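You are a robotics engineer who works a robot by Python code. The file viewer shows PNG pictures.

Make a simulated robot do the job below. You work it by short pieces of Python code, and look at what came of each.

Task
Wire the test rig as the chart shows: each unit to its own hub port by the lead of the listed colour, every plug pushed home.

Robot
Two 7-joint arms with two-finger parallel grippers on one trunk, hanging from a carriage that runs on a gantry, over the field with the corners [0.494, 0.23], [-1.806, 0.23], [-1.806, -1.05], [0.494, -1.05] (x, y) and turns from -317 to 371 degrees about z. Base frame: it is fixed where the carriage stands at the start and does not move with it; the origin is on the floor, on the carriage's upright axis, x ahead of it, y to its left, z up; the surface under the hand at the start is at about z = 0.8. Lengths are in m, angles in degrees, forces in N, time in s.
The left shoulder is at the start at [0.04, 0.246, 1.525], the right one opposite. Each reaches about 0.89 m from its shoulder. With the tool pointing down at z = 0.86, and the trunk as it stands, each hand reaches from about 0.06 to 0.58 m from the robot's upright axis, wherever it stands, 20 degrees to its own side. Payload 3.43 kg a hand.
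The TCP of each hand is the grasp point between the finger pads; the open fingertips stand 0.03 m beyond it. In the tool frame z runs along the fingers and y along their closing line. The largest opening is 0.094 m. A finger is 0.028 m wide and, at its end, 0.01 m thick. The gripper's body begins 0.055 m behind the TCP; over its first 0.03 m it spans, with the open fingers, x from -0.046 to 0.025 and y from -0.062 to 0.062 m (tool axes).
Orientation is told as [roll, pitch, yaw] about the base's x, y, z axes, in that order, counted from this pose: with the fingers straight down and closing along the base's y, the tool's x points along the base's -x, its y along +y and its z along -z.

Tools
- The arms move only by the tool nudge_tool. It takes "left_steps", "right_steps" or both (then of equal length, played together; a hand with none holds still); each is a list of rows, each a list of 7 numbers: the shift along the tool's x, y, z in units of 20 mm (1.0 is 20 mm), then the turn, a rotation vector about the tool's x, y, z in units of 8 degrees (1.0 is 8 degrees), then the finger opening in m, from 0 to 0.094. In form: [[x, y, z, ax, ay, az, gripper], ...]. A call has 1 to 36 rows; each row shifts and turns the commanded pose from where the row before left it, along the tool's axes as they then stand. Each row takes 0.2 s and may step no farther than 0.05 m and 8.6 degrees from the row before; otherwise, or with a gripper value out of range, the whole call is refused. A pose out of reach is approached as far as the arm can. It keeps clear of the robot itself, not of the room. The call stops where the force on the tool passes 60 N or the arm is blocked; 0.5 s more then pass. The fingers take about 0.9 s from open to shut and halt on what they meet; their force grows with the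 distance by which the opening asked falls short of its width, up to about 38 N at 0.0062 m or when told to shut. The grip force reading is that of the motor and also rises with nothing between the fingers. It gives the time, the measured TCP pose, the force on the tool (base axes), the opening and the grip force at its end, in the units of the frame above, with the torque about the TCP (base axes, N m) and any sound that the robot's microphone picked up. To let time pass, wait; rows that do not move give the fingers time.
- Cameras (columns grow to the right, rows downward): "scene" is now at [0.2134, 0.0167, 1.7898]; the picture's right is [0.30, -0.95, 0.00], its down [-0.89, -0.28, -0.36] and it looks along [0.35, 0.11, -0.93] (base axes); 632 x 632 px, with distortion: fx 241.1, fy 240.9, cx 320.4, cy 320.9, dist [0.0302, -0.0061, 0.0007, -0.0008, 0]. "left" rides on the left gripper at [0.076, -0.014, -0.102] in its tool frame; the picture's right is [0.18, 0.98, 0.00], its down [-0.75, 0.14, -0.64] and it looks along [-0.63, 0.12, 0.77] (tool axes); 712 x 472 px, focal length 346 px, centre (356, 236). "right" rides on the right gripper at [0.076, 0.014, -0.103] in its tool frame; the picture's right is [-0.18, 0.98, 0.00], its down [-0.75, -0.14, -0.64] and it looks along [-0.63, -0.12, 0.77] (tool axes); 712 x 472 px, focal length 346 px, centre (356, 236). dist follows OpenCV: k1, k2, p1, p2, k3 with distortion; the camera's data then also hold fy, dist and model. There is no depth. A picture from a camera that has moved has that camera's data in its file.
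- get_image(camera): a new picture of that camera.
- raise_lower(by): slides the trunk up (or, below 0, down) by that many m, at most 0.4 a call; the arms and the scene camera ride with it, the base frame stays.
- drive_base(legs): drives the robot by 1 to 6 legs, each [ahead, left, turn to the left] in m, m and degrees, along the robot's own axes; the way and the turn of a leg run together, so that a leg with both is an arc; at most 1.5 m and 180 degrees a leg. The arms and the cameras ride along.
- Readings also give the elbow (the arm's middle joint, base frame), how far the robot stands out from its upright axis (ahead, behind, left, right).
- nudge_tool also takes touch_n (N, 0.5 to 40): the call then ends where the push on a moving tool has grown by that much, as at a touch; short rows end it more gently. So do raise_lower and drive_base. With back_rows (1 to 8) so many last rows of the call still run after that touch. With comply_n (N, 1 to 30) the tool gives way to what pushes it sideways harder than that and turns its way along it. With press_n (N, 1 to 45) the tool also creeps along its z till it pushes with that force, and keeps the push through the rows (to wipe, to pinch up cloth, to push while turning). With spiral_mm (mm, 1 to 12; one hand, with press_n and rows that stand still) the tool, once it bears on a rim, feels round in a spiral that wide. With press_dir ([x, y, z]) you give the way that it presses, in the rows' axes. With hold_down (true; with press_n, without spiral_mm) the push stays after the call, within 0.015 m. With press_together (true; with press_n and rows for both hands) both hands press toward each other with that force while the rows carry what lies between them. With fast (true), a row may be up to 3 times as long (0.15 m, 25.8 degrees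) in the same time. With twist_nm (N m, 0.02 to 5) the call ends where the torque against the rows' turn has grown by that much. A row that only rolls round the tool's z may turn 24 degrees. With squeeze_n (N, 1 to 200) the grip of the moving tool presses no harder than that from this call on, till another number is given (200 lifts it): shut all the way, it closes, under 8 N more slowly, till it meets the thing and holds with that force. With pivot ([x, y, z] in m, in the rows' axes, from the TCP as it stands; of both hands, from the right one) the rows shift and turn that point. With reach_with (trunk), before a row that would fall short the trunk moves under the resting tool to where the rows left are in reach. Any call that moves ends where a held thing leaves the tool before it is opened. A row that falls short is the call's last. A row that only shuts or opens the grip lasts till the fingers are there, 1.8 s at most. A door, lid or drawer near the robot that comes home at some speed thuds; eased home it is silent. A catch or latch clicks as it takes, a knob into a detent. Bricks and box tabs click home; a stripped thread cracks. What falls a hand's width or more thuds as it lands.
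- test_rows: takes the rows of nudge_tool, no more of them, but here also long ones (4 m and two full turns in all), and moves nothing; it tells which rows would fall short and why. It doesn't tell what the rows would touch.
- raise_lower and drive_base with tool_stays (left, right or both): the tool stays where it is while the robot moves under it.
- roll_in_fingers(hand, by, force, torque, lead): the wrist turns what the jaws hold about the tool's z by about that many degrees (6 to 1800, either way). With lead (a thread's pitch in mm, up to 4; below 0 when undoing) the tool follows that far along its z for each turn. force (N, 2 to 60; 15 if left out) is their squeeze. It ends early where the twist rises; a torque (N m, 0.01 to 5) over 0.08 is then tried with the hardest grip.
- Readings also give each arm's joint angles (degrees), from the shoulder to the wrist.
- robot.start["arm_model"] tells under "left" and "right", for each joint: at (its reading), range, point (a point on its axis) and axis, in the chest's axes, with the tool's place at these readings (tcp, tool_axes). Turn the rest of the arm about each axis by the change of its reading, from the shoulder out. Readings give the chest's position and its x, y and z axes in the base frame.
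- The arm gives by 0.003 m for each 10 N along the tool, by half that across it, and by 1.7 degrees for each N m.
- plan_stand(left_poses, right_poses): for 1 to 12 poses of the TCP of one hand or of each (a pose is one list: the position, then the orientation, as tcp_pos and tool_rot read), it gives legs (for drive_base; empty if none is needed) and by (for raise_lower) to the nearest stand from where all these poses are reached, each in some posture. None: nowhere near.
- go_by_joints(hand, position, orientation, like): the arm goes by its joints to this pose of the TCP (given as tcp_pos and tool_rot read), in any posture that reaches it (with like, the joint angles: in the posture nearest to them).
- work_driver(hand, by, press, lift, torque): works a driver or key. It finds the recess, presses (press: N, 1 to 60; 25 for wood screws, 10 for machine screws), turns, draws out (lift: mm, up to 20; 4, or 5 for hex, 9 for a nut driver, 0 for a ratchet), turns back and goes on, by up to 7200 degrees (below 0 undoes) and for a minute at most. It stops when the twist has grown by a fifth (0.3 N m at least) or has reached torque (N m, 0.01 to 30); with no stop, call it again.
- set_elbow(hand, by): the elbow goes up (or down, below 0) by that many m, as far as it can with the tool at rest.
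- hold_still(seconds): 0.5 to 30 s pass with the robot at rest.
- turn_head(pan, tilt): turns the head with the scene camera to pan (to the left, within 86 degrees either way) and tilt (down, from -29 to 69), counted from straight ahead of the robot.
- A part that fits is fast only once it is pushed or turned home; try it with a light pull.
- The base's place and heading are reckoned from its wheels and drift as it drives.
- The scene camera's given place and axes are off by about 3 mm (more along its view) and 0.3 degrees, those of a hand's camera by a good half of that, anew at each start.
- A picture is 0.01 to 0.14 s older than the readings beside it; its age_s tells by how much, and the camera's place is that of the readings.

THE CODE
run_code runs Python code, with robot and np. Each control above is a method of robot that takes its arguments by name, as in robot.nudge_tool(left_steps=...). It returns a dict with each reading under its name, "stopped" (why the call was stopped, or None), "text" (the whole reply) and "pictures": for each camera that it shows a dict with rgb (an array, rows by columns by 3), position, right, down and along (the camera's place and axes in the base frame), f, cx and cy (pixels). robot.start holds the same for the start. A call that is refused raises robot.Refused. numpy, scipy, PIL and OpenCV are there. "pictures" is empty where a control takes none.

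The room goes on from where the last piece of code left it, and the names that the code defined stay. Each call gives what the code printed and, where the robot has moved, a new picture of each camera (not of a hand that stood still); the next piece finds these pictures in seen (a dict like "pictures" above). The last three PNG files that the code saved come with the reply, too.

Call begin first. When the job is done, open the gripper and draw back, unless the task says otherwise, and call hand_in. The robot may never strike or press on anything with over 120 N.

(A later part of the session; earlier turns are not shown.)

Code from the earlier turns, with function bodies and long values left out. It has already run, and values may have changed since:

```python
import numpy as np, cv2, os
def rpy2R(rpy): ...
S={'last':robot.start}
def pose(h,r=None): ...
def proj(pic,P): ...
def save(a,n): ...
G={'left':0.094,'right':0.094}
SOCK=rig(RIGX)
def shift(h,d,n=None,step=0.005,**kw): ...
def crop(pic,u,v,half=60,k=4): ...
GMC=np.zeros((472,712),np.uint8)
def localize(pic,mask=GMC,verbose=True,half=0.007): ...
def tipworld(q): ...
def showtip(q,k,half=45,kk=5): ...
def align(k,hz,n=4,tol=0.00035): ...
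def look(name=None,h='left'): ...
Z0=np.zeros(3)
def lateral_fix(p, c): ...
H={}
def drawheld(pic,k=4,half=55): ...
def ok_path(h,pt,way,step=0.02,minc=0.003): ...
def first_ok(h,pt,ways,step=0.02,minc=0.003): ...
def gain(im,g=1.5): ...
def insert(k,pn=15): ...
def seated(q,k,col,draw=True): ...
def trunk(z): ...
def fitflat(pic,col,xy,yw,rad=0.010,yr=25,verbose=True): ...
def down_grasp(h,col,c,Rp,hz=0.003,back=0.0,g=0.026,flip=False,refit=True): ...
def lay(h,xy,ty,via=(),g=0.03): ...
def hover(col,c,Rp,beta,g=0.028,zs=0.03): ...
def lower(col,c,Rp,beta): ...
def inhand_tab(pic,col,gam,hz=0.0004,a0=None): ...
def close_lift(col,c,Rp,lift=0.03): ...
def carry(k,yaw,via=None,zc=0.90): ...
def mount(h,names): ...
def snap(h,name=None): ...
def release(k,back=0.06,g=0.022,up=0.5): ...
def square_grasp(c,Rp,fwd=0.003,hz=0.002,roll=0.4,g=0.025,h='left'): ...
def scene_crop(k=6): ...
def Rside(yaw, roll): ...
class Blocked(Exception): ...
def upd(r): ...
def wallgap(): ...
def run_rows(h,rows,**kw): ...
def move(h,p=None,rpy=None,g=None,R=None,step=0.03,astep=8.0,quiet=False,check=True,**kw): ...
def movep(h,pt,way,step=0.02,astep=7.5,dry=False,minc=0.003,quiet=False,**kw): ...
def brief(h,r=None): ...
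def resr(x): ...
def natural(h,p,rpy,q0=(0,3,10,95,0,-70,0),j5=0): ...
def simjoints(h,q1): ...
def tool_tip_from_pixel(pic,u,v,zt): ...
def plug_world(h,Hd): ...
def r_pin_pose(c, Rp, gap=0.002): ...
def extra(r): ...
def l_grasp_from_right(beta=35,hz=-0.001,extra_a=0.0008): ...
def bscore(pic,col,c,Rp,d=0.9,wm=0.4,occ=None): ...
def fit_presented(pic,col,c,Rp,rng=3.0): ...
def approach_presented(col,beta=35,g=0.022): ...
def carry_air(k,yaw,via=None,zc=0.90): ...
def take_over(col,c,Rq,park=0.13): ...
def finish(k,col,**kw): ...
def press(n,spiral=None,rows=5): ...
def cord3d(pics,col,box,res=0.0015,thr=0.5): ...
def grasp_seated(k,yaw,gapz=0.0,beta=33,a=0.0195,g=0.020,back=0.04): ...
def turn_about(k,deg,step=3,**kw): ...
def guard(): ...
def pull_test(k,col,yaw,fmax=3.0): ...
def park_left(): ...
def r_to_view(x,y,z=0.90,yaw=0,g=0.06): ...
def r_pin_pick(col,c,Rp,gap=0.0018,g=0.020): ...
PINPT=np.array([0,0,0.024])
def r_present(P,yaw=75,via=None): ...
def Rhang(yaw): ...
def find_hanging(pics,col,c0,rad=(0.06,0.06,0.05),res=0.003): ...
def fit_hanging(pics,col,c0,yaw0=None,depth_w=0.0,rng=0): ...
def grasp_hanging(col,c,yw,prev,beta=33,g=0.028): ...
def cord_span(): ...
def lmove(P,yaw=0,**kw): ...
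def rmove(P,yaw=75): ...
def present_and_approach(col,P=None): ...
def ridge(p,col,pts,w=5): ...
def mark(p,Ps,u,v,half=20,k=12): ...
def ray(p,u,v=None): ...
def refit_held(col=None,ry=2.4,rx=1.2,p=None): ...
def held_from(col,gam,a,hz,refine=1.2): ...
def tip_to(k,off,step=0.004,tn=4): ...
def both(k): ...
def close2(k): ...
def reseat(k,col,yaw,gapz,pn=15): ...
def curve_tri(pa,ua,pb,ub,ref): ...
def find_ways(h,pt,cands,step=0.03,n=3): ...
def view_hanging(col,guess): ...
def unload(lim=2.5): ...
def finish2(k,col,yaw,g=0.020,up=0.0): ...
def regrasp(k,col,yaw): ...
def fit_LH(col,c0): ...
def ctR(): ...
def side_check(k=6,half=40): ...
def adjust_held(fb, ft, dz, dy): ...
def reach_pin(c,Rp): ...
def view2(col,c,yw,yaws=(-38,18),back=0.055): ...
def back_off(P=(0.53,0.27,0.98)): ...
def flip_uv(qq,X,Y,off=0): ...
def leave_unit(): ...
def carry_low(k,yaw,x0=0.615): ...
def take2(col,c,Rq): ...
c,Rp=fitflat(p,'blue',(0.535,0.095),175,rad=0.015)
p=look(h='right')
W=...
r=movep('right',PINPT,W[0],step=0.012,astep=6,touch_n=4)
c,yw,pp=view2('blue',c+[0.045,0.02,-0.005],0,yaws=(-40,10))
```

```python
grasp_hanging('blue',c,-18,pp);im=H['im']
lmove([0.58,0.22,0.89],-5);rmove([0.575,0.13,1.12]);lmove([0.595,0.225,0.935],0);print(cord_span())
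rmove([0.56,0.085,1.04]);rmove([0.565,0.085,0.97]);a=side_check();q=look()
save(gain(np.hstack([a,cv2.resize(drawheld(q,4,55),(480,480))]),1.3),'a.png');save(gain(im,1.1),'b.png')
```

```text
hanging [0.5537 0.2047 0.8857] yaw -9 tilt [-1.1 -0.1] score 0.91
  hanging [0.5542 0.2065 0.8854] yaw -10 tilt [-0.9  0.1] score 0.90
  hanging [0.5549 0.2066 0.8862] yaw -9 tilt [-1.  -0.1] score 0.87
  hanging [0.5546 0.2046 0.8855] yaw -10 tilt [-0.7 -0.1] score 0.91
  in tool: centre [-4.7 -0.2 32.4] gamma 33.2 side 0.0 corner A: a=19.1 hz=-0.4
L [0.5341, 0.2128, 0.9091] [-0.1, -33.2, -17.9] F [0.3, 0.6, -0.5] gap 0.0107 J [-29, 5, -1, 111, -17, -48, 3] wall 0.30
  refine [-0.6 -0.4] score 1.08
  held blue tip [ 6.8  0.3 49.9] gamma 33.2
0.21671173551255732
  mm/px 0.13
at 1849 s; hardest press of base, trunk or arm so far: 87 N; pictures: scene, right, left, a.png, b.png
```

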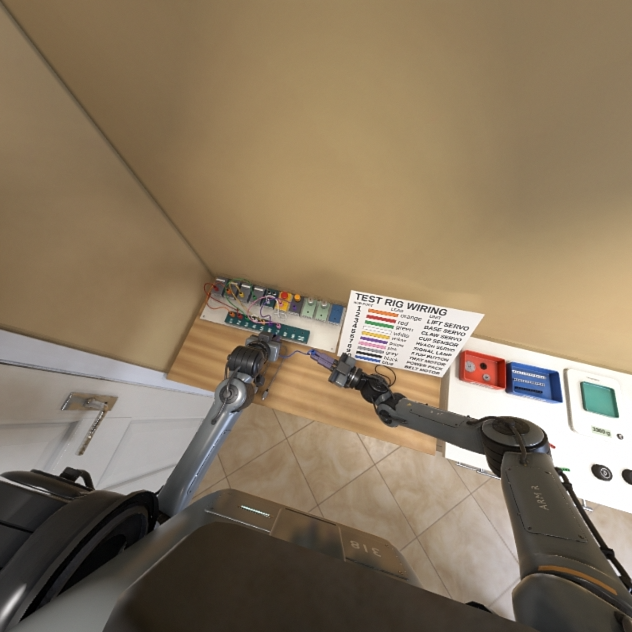

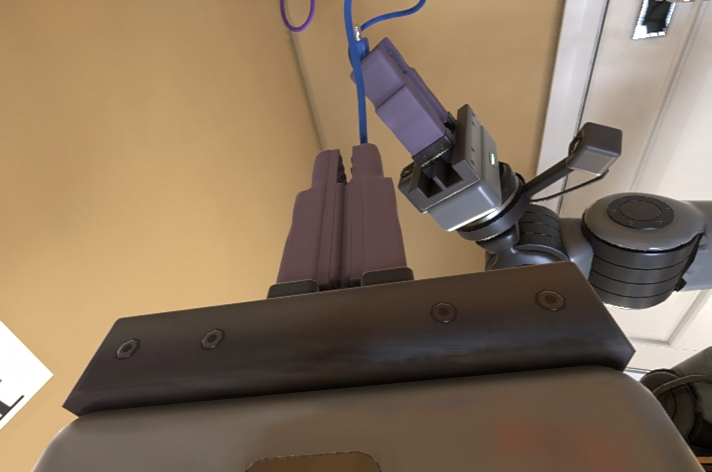

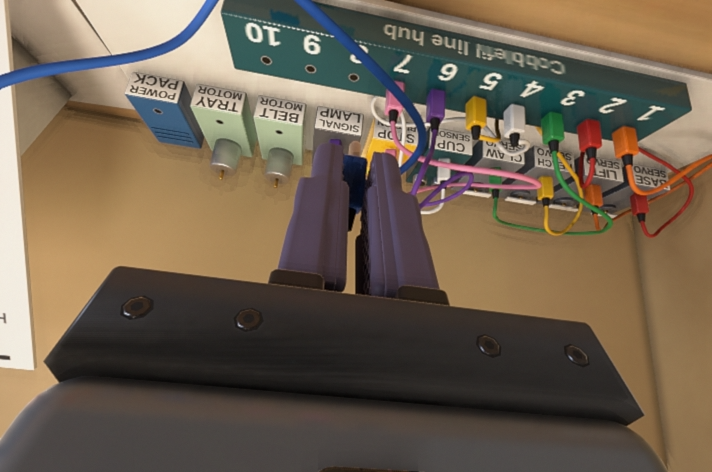

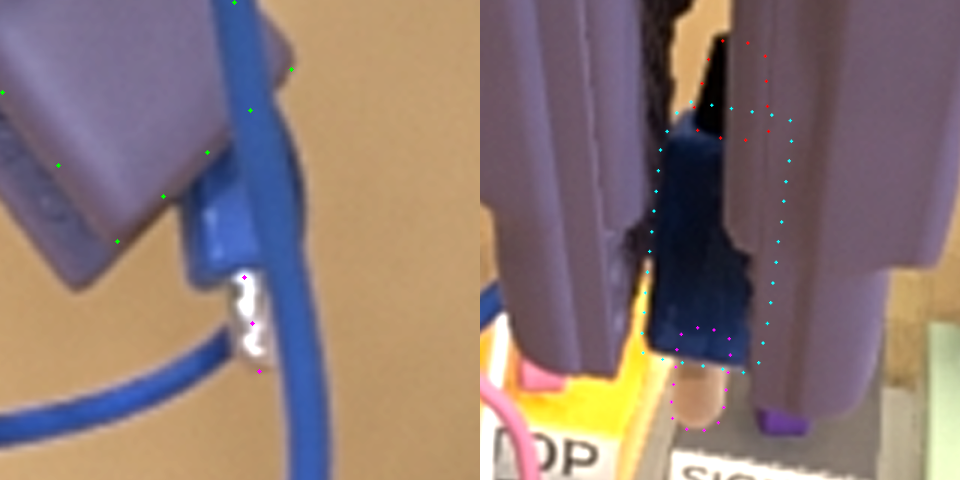

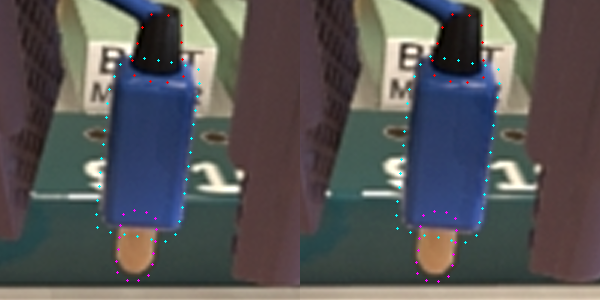

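```python
pr=look(h='right');q=look();T,ax=tipworld(q);SOCK['_t']=T
curve_tri(q,[(405,168),(421,152),(419,132),(402,108),(375,75),(340,35),(300,0)],pr,[(352,70),(352,45),(362,28),(380,18),(400,13),(415,7),(425,0)],'_t')
curve_tri(q,[(215,0),(180,40),(100,62),(0,80)],pr,[(352,-60),(348,0),(350,30),(358,70),(365,143)],'_t')
del SOCK['_t'];print(T)
sc=robot.get_image(camera='scene')['pictures']['scene'];save(cv2.resize(sc['rgb'][305:385,250:350],None,fx=9,fy=9,interpolation=cv2.INTER_CUBIC),'a.png')
```

```text
(405, 168) [ 2.4 24.7  7.3] 0.1
(421, 152) [-8.4 28.6  4.2] 0.1
(419, 132) [-19.5  23.9   2.1] 0.3
(402, 108) [-29.3  13.6  -0.1] 0.3
(375, 75) [-39.7   0.5  -3.4] 0.1
(340, 35) [-48.6 -13.6  -8.3] 0.6
(300, 0) [-54.4 -27.3 -12.4] 10.7
(215, 0) [-23.6 -65.8 -38.9] 0.3
(180, 40) [-20.5 -75.6 -18.9] 0.3
(100, 62) [-26.4 -95.6   2.5] 0.4
(0, 80) [ -31.2 -117.8   19.7] 0.4
[0.59508501 0.22633159 0.93207221]
at 1850 s; hardest press of base, trunk or arm so far: 87 N; pictures: scene, right, a.png
```

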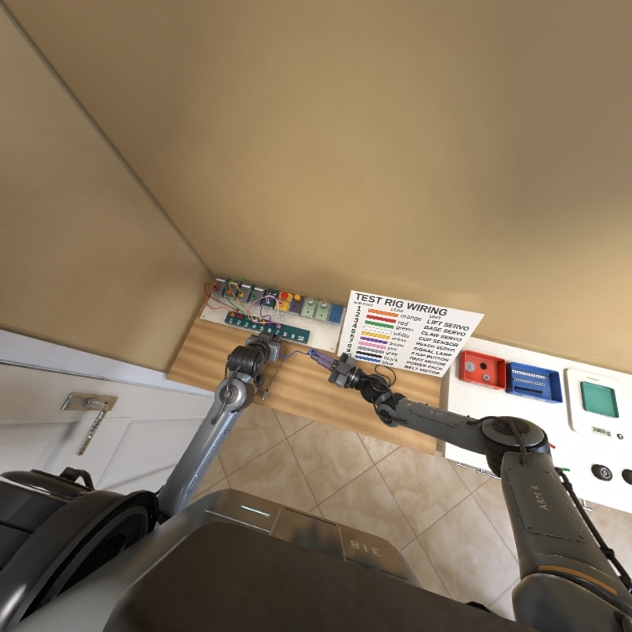

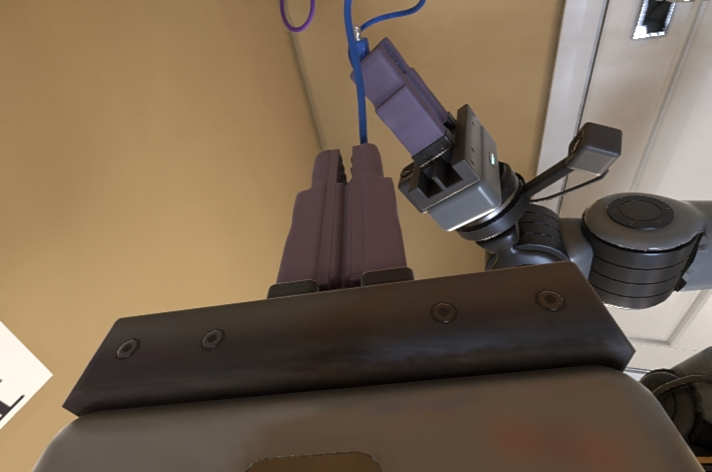

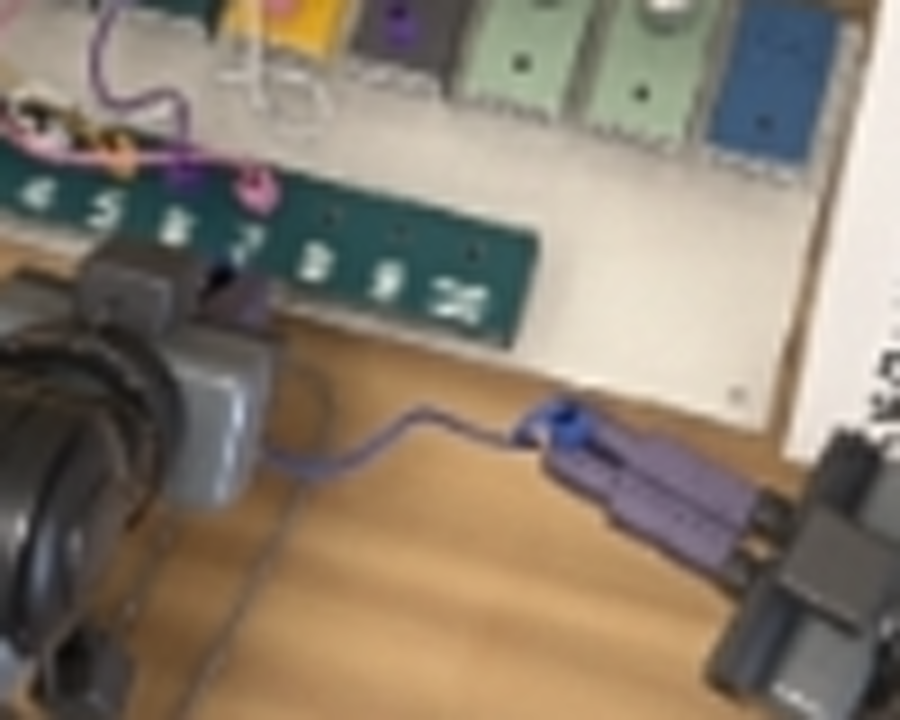

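```python
lmove([0.585,0.225,1.0],0);rmove([0.62,0.09,0.93]);lmove([0.545,0.225,1.02],0);upd(robot.hold_still(seconds=1.5));print(cord_span())
sc=robot.get_image(camera='scene')['pictures']['scene'];save(cv2.resize(sc['rgb'][305:385,240:340],None,fx=8,fy=8,interpolation=cv2.INTER_CUBIC),'a.png')
```

```text
0.17692370680149538
at 1860 s; hardest press of base, trunk or arm so far: 87 N; pictures: scene, right, left, a.png
```

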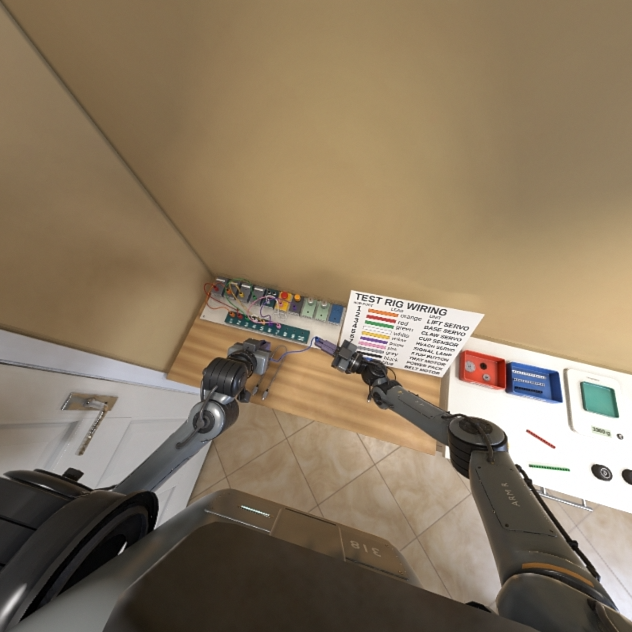

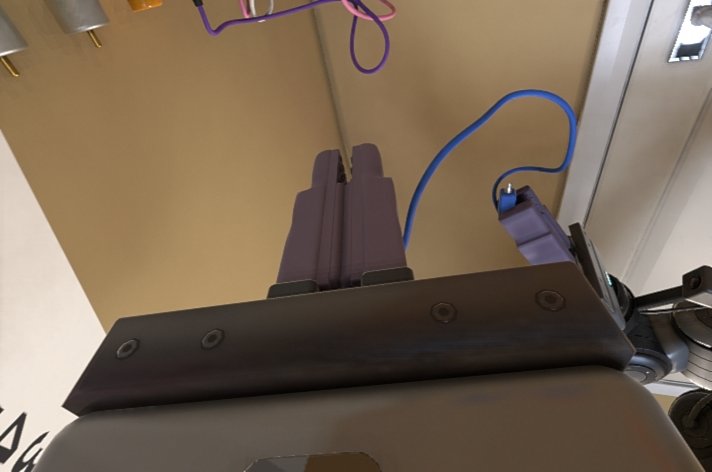

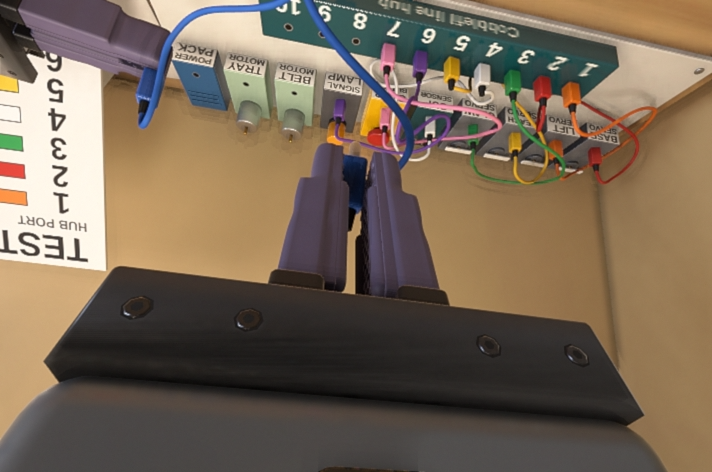

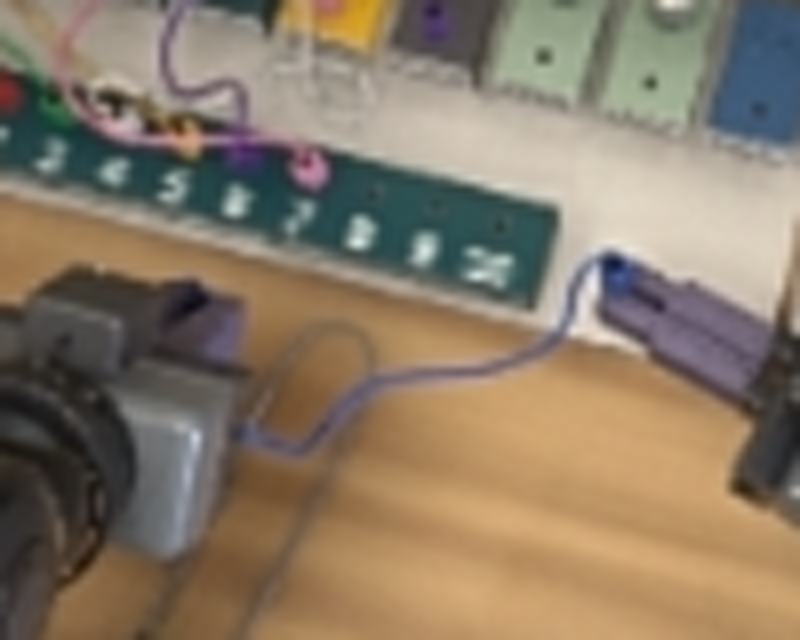

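```python
rmove([0.645,0.09,0.93]);lmove([0.535,0.30,1.02],0);upd(robot.hold_still(seconds=1.0));print(cord_span(),S['last']['left_elbow'])
sc=robot.get_image(camera='scene')['pictures']['scene'];save(cv2.resize(sc['rgb'][305:385,220:340],None,fx=8,fy=8,interpolation=cv2.INTER_CUBIC),'a.png')
```

```text
0.24875849440877612 [0.0919, 0.407, 1.1835]
at 1867 s; hardest press of base, trunk or arm so far: 87 N; pictures: scene, right, left, a.png
```

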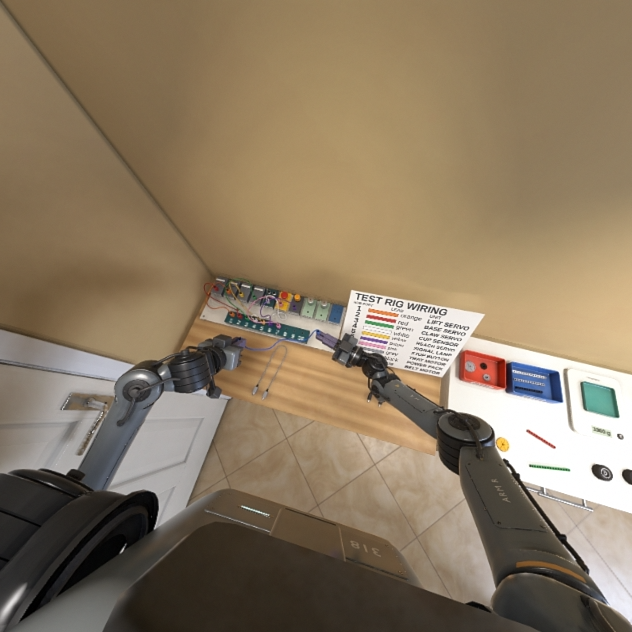

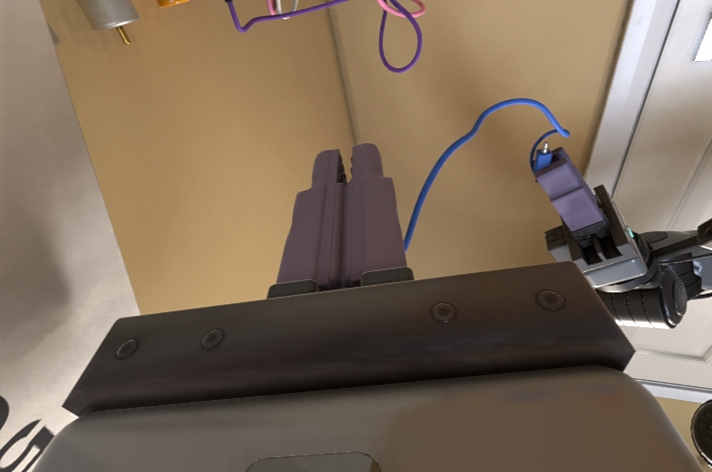

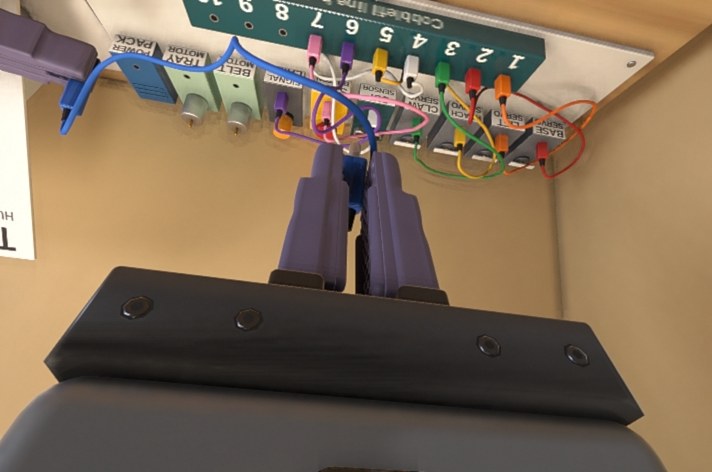

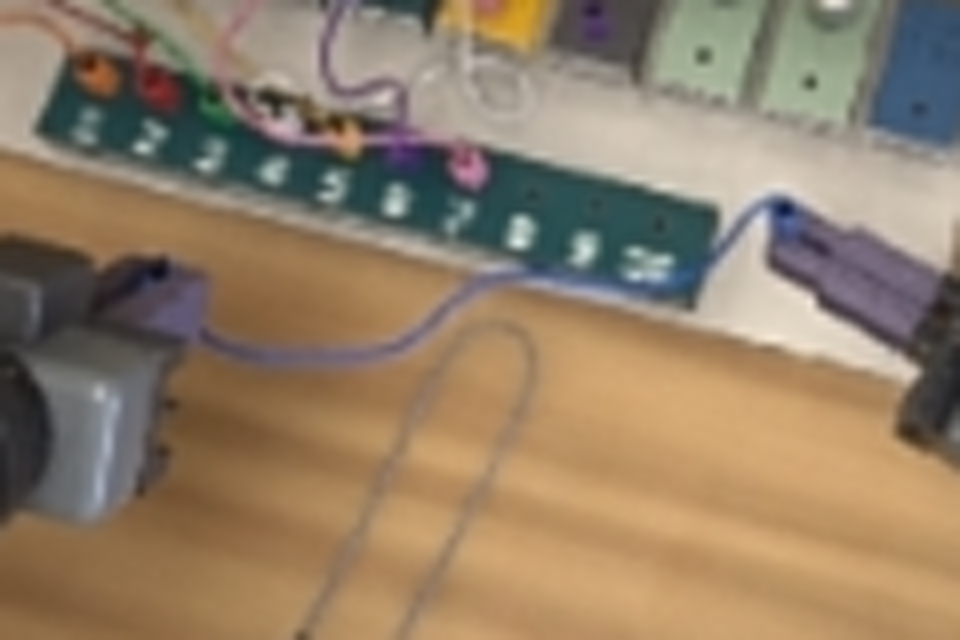

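```python
lmove([0.56,0.25,0.99],0);rmove([0.575,0.06,0.95]);lmove([0.64,0.20,0.96],0);print(cord_span())
adjust_held(0,-0.4,0.2,-0.2)
lmove([0.74,0.166,0.92],0);lmove([0.758,0.166,0.875],0);print(cord_span())
q=localize(look());pr=look(h='right')
sc=robot.get_image(camera='scene')['pictures']['scene'];save(cv2.resize(sc['rgb'][290:370,260:360],None,fx=8,fy=8,interpolation=cv2.INTER_CUBIC),'a.png')
```

```text
0.155321072866441
  held blue tip [ 7.   0.1 49.5] gamma 35.6
0.22646877999498866
 loc  d [0. 0. 0.] [0. 0. 0.]
at 1888 s; hardest press of base, trunk or arm so far: 87 N; pictures: scene, right, left, a.png
```

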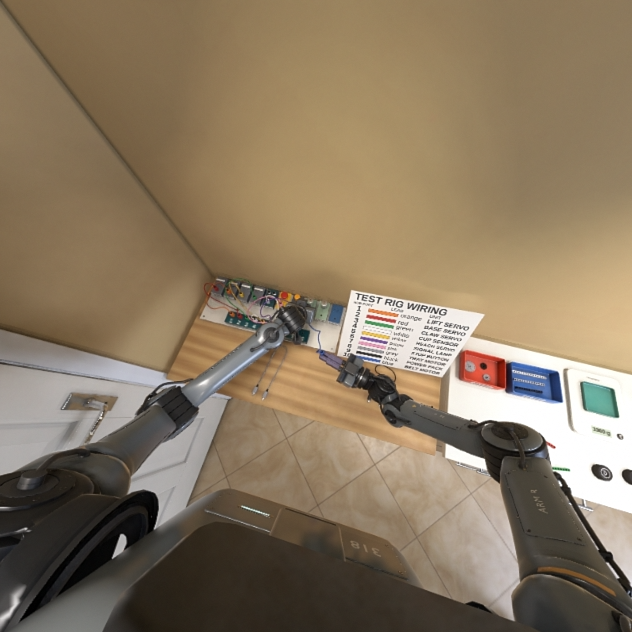

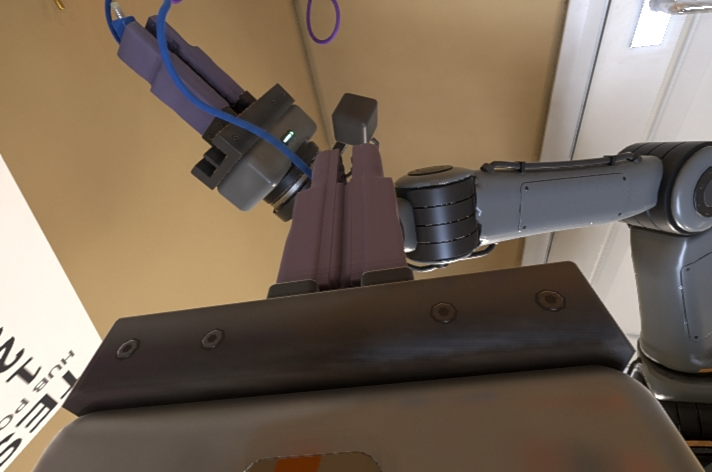

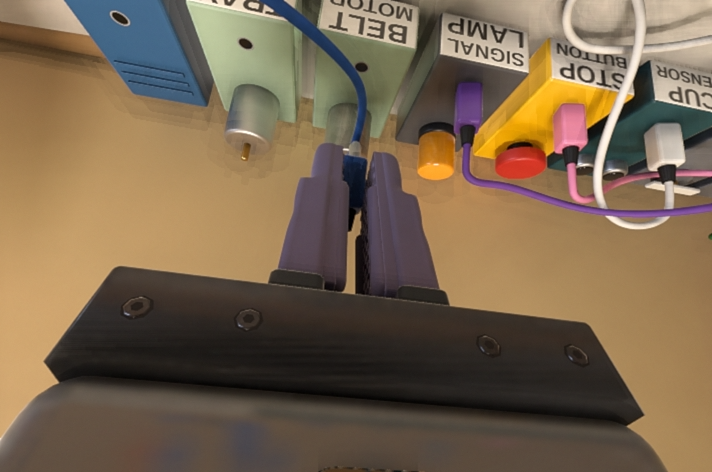

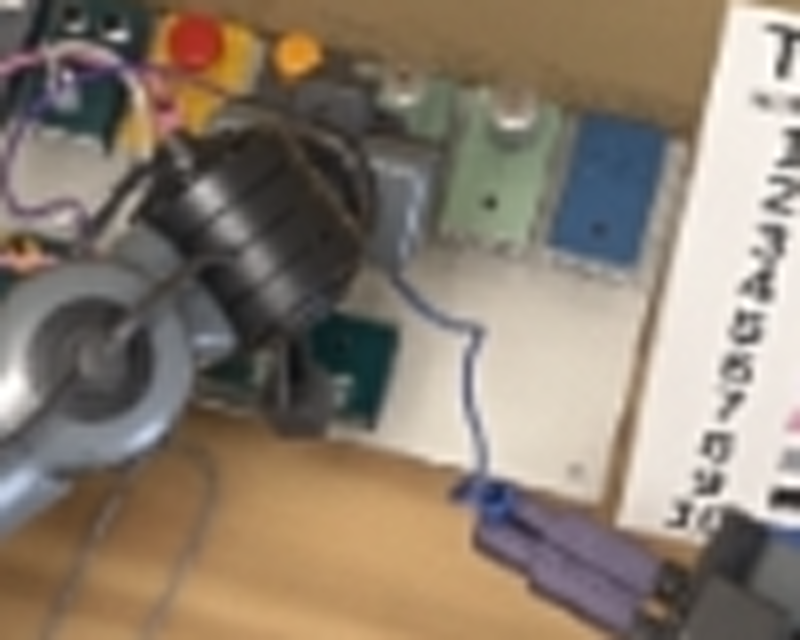

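```python
lmove([0.735,0.20,0.93],0);rmove([0.60,0.04,0.96]);rmove([0.68,0.045,0.99]);upd(robot.hold_still(seconds=1.0));print(cord_span());a=look()
rmove([0.68,0.045,1.08]);upd(robot.hold_still(seconds=1.0));print(cord_span());b=look()
save(np.hstack([a['rgb'][::-1,::-1][100:,200:],b['rgb'][::-1,::-1][100:,200:]]),'b.png')
sc=robot.get_image(camera='scene')['pictures']['scene'];save(cv2.resize(sc['rgb'][280:360,260:360],None,fx=8,fy=8,interpolation=cv2.INTER_CUBIC),'a.png')
```

```text
0.177968490264848
0.22821491610567288
at 1905 s; hardest press of base, trunk or arm so far: 87 N; pictures: scene, right, left, b.png, a.png
```

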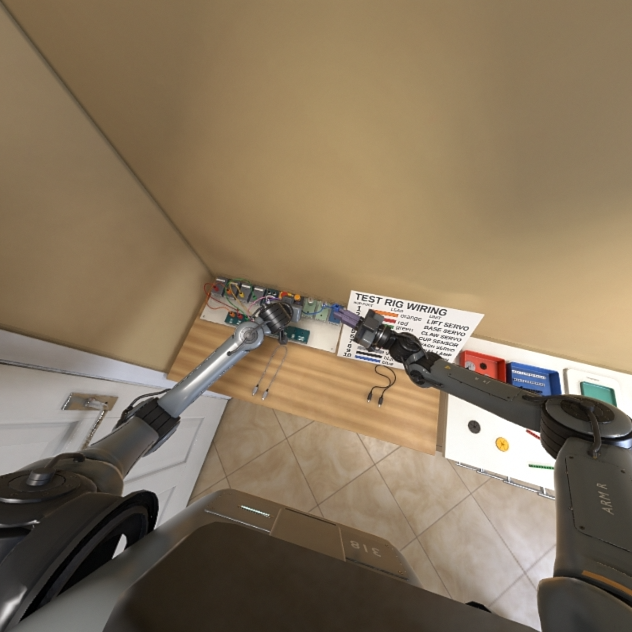

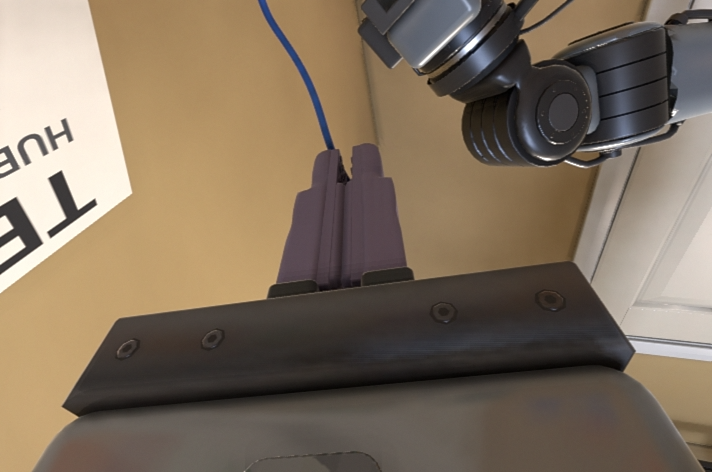

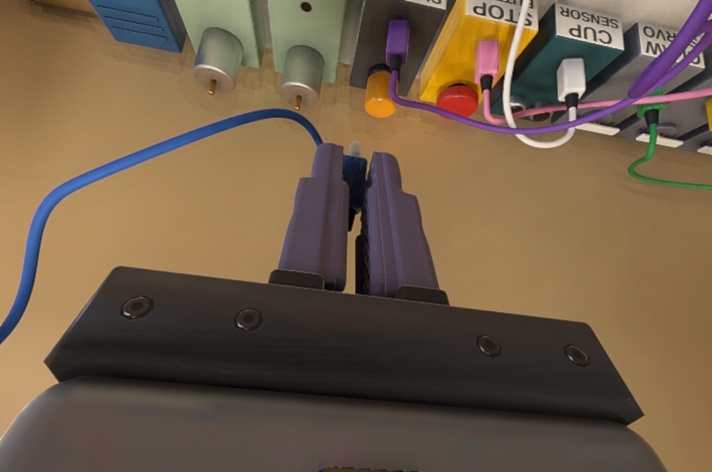

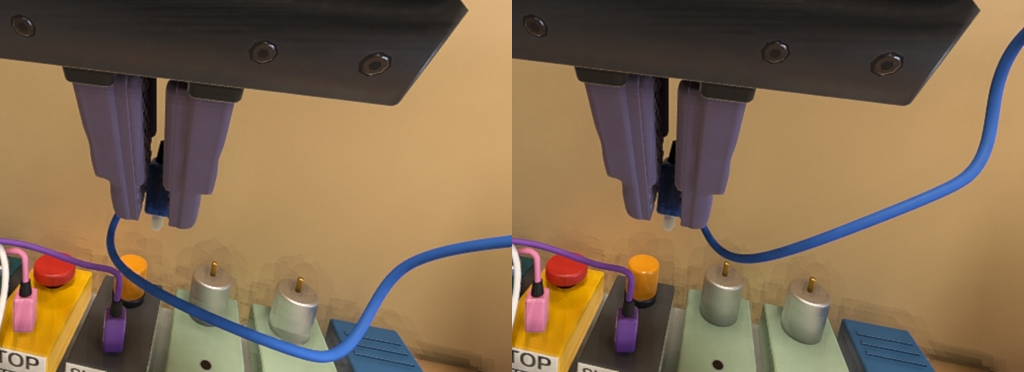

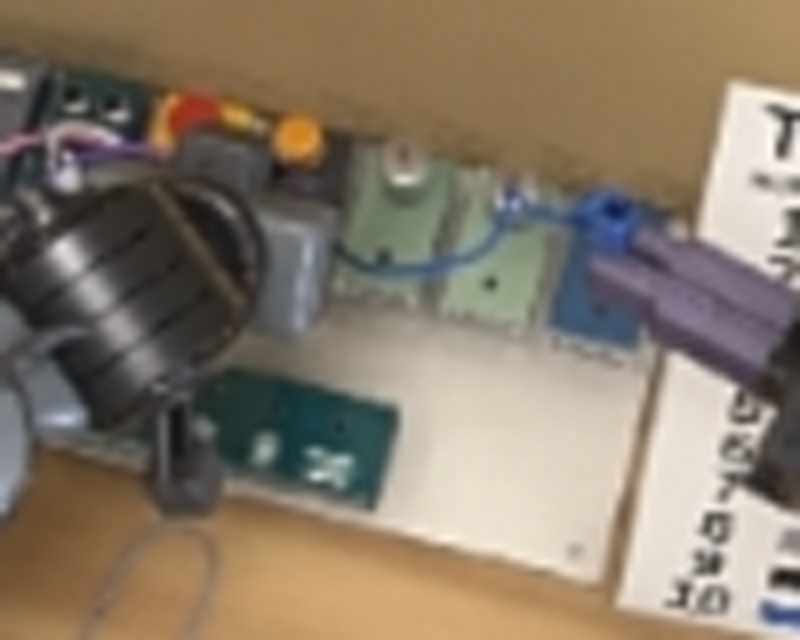

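```python
rmove([0.68,0.045,1.065]);lmove([0.758,0.166,0.885],0);lmove([0.758,0.166,0.852],0);print(cord_span())
q=align('BELT',0.008,n=2,tol=0.0007);H['im4']=np.hstack([drawheld(q,4,55),showtip(q,'BELT',44,5)]);save(gain(H['im4'],1.2),'a.png')
```

```text
0.2584537024676124
  align BELT err [  1.65   0.37 -11.58] tilt [-0.1 -0.1] 3
  align BELT err [1.54 2.17 3.63] tilt [-0.1 -0.2] 0
 loc  d [0. 0. 0.] [0. 0. 0.]
  align BELT err [-1.7  -0.58 -0.17] tilt [-0.1  0. ] 0
at 1914 s; hardest press of base, trunk or arm so far: 87 N; pictures: scene, right, left, a.png
```

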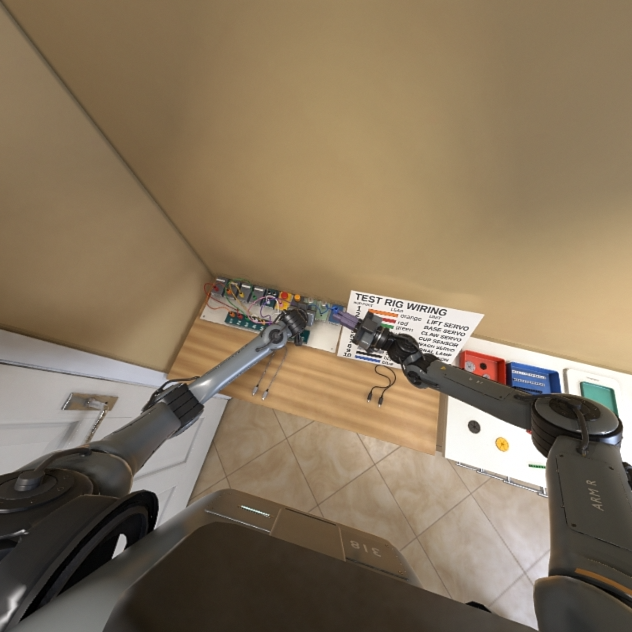

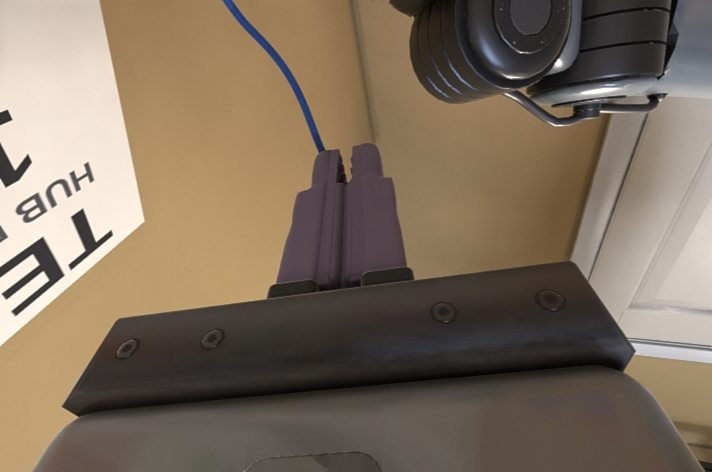

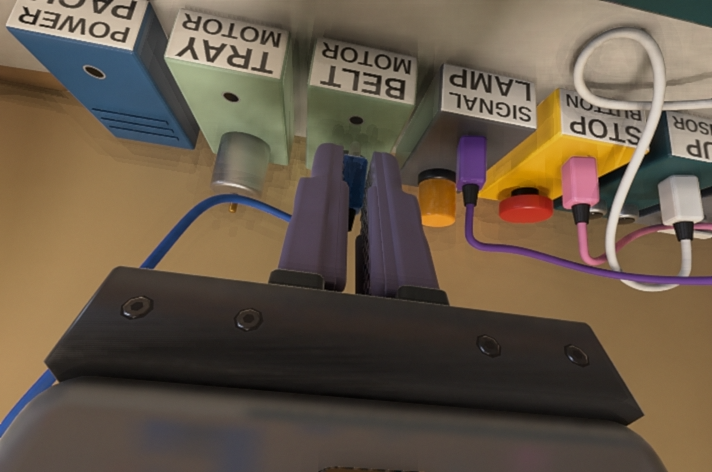

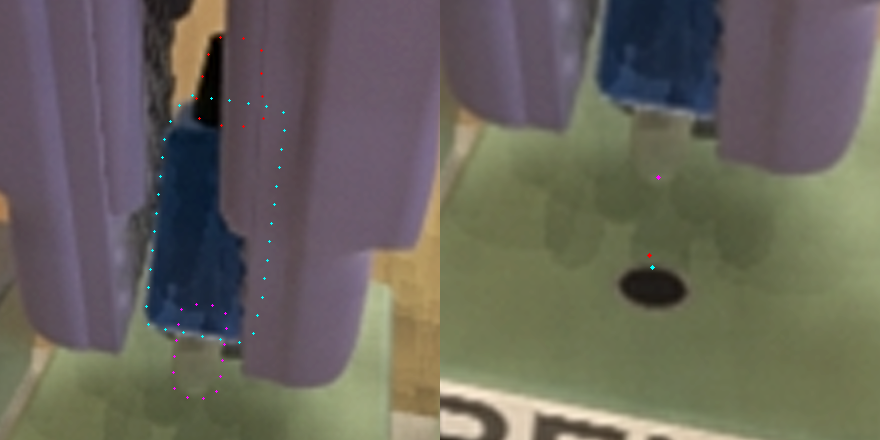

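```python
localize.__defaults__=(GMC,True,0.012);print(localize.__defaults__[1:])
q=align('BELT',0.007,n=3,tol=0.0006);H['im4']=np.hstack([drawheld(q,4,55),showtip(q,'BELT',44,5)]);save(gain(H['im4'],1.2),'a.png')
```

```text
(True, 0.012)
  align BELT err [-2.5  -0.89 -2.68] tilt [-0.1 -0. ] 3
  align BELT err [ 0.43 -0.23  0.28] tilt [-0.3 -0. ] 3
at 1916 s; hardest press of base, trunk or arm so far: 87 N; pictures: scene, left, a.png
```

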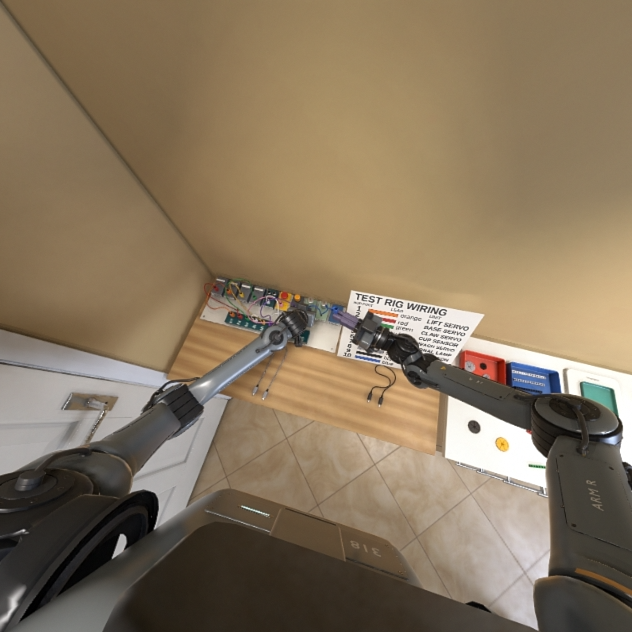

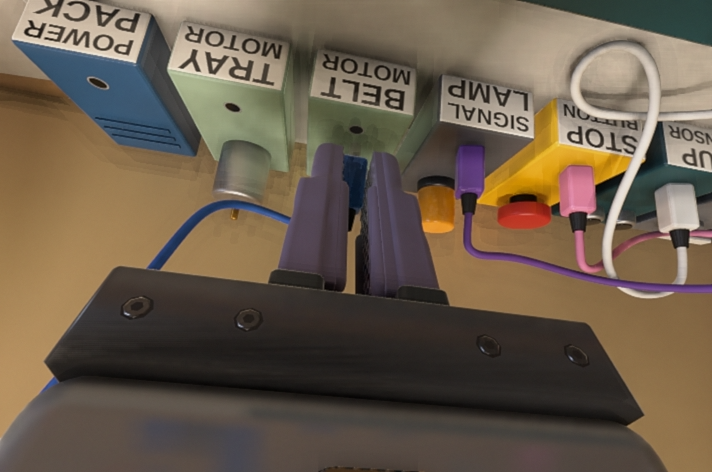

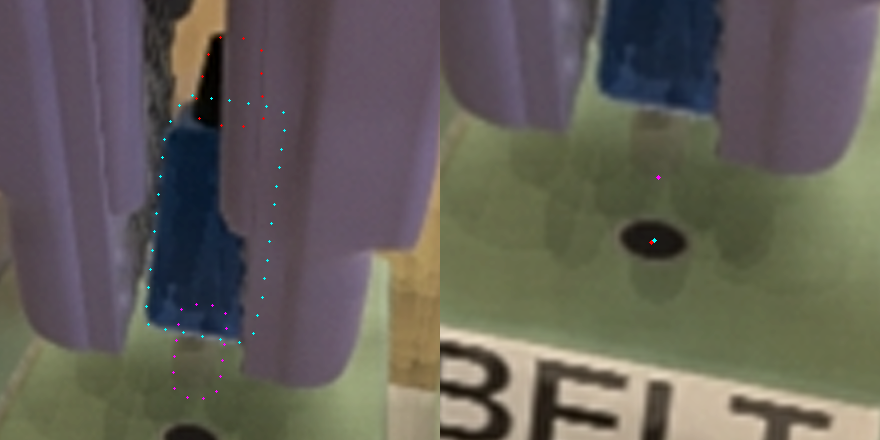

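```python
finish2('BELT','blue',0,up=0.3)
```

```text
(touch)
tip-socket mm [-0.24 -0.43 -1.79] 2
   the left tool went since the first touch: [-0.0009, 0.0003, -0.006] | heard: snap
  F [-2.32, -0.93, 7.5] [-0.4, -37.1, -0.7]
tip-socket mm [-0.1  -0.39 -9.36] 3
 seat BELT blue gap mm 0.0 (edge 23)
at 1930 s; hardest press of base, trunk or arm so far: 87 N; pictures: scene, left, a.png
```

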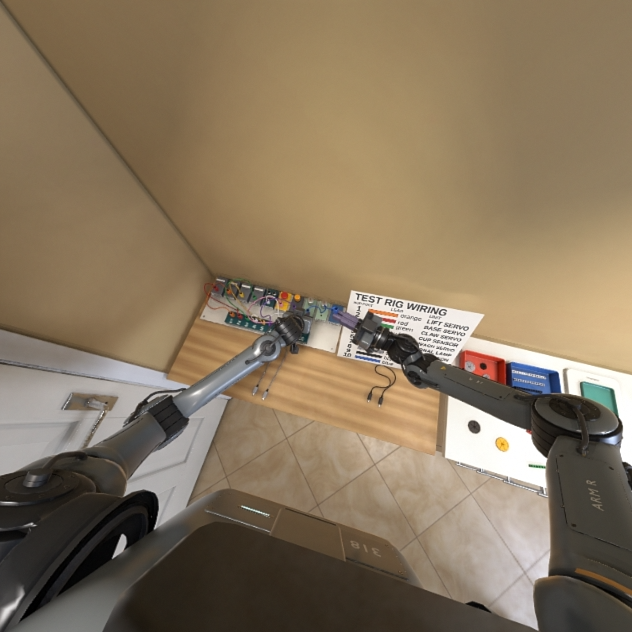

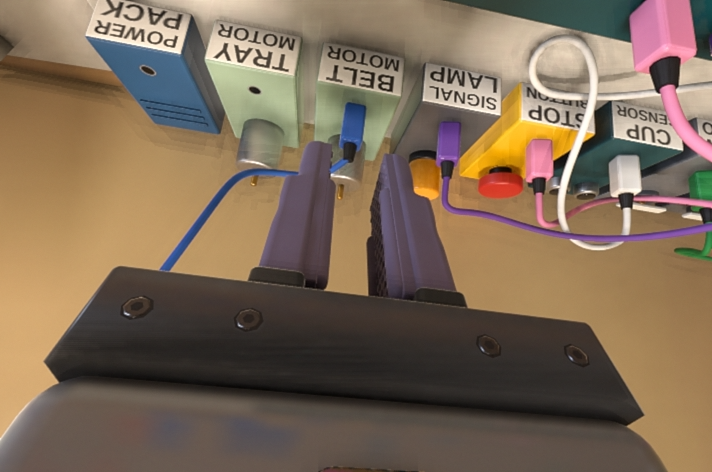

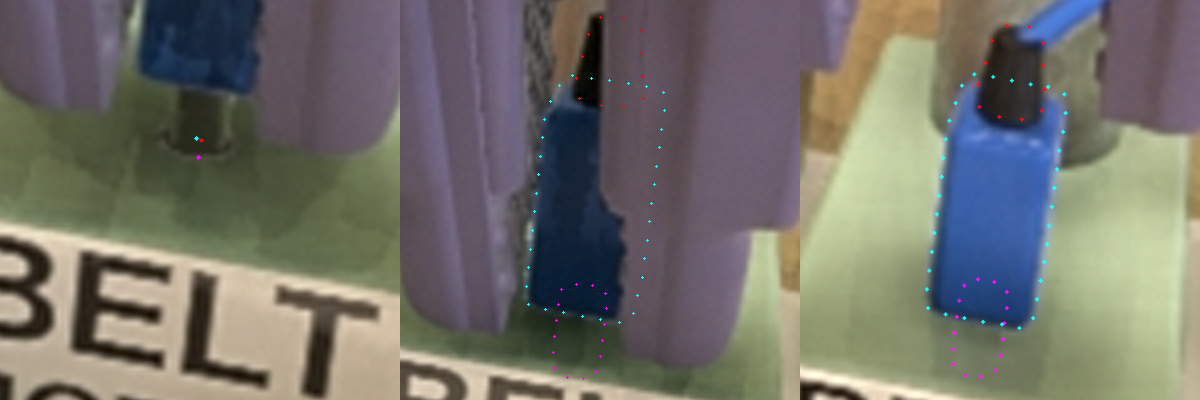

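```python
tp,TR=pose('left')
W=find_ways('left',Z0,[[(tp+[-0.04,0.01,0.04],TR),([0.58,0.25,1.0],rpy2R([0,-35,-10])),([0.50,0.26,1.02],rpy2R([0,-35,-15]))],[(tp+[-0.04,0.01,0.04],TR),([0.58,0.27,1.0],rpy2R([0,-35,-10])),([0.52,0.29,1.0],rpy2R([0,-35,-15]))]],n=1);movep('left',Z0,W[0],touch_n=5)
rmove([0.60,0.08,1.0]);rmove([0.555,0.13,0.94])
c,Rq,gp,GR=l_grasp_from_right();G['left']=0.05
W=find_ways('left',Z0,[[(gp-GR[:,2]*b+[0,0.02,0],GR),(gp-GR[:,2]*0.05,GR)] for b in(0.06,0.05)],n=1);movep('left',Z0,W[0],touch_n=5)
pl=look();save(gain(crop(pl,*proj(pl,c)[0],90,4),1.2),'a.png')
sc=robot.get_image(camera='scene')['pictures']['scene'];save(cv2.resize(sc['rgb'][295:385,260:360],None,fx=8,fy=8,interpolation=cv2.INTER_CUBIC),'b.png')
```

```text
[([0.664, 0.178, 0.954], [-0.0, -37.0, -0.0]), ([0.58, 0.25, 1.0], [0.0, -35.0, -10.0]), ([0.5, 0.26, 1.02], [0.0, -35.0, -15.0])]
  elbow lowered to [0.1311, 0.3104, 1.1381]
L [0.5003, 0.2582, 1.0205] [-0.1, -35.2, -15.1] F [-1.3, -0.6, 0.1] gap 0.0199 J [-37, 10, 12, 132, -42, -53, 29] wall 0.24
[([0.5, 0.166, 1.04], [-0.0, -35.0, -15.0]), ([0.506, 0.144, 1.032], [-0.0, -35.0, -15.0])]
L [0.5047, 0.1442, 1.0297] [-0.2, -35.3, -15.3] F [-0.2, 0.7, -0.7] gap 0.0498 J [-33, 11, -25, 133, 22, -62, -13] wall 0.26
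at 1959 s; hardest press of base, trunk or arm so far: 87 N; pictures: scene, right, left, a.png, b.png
```

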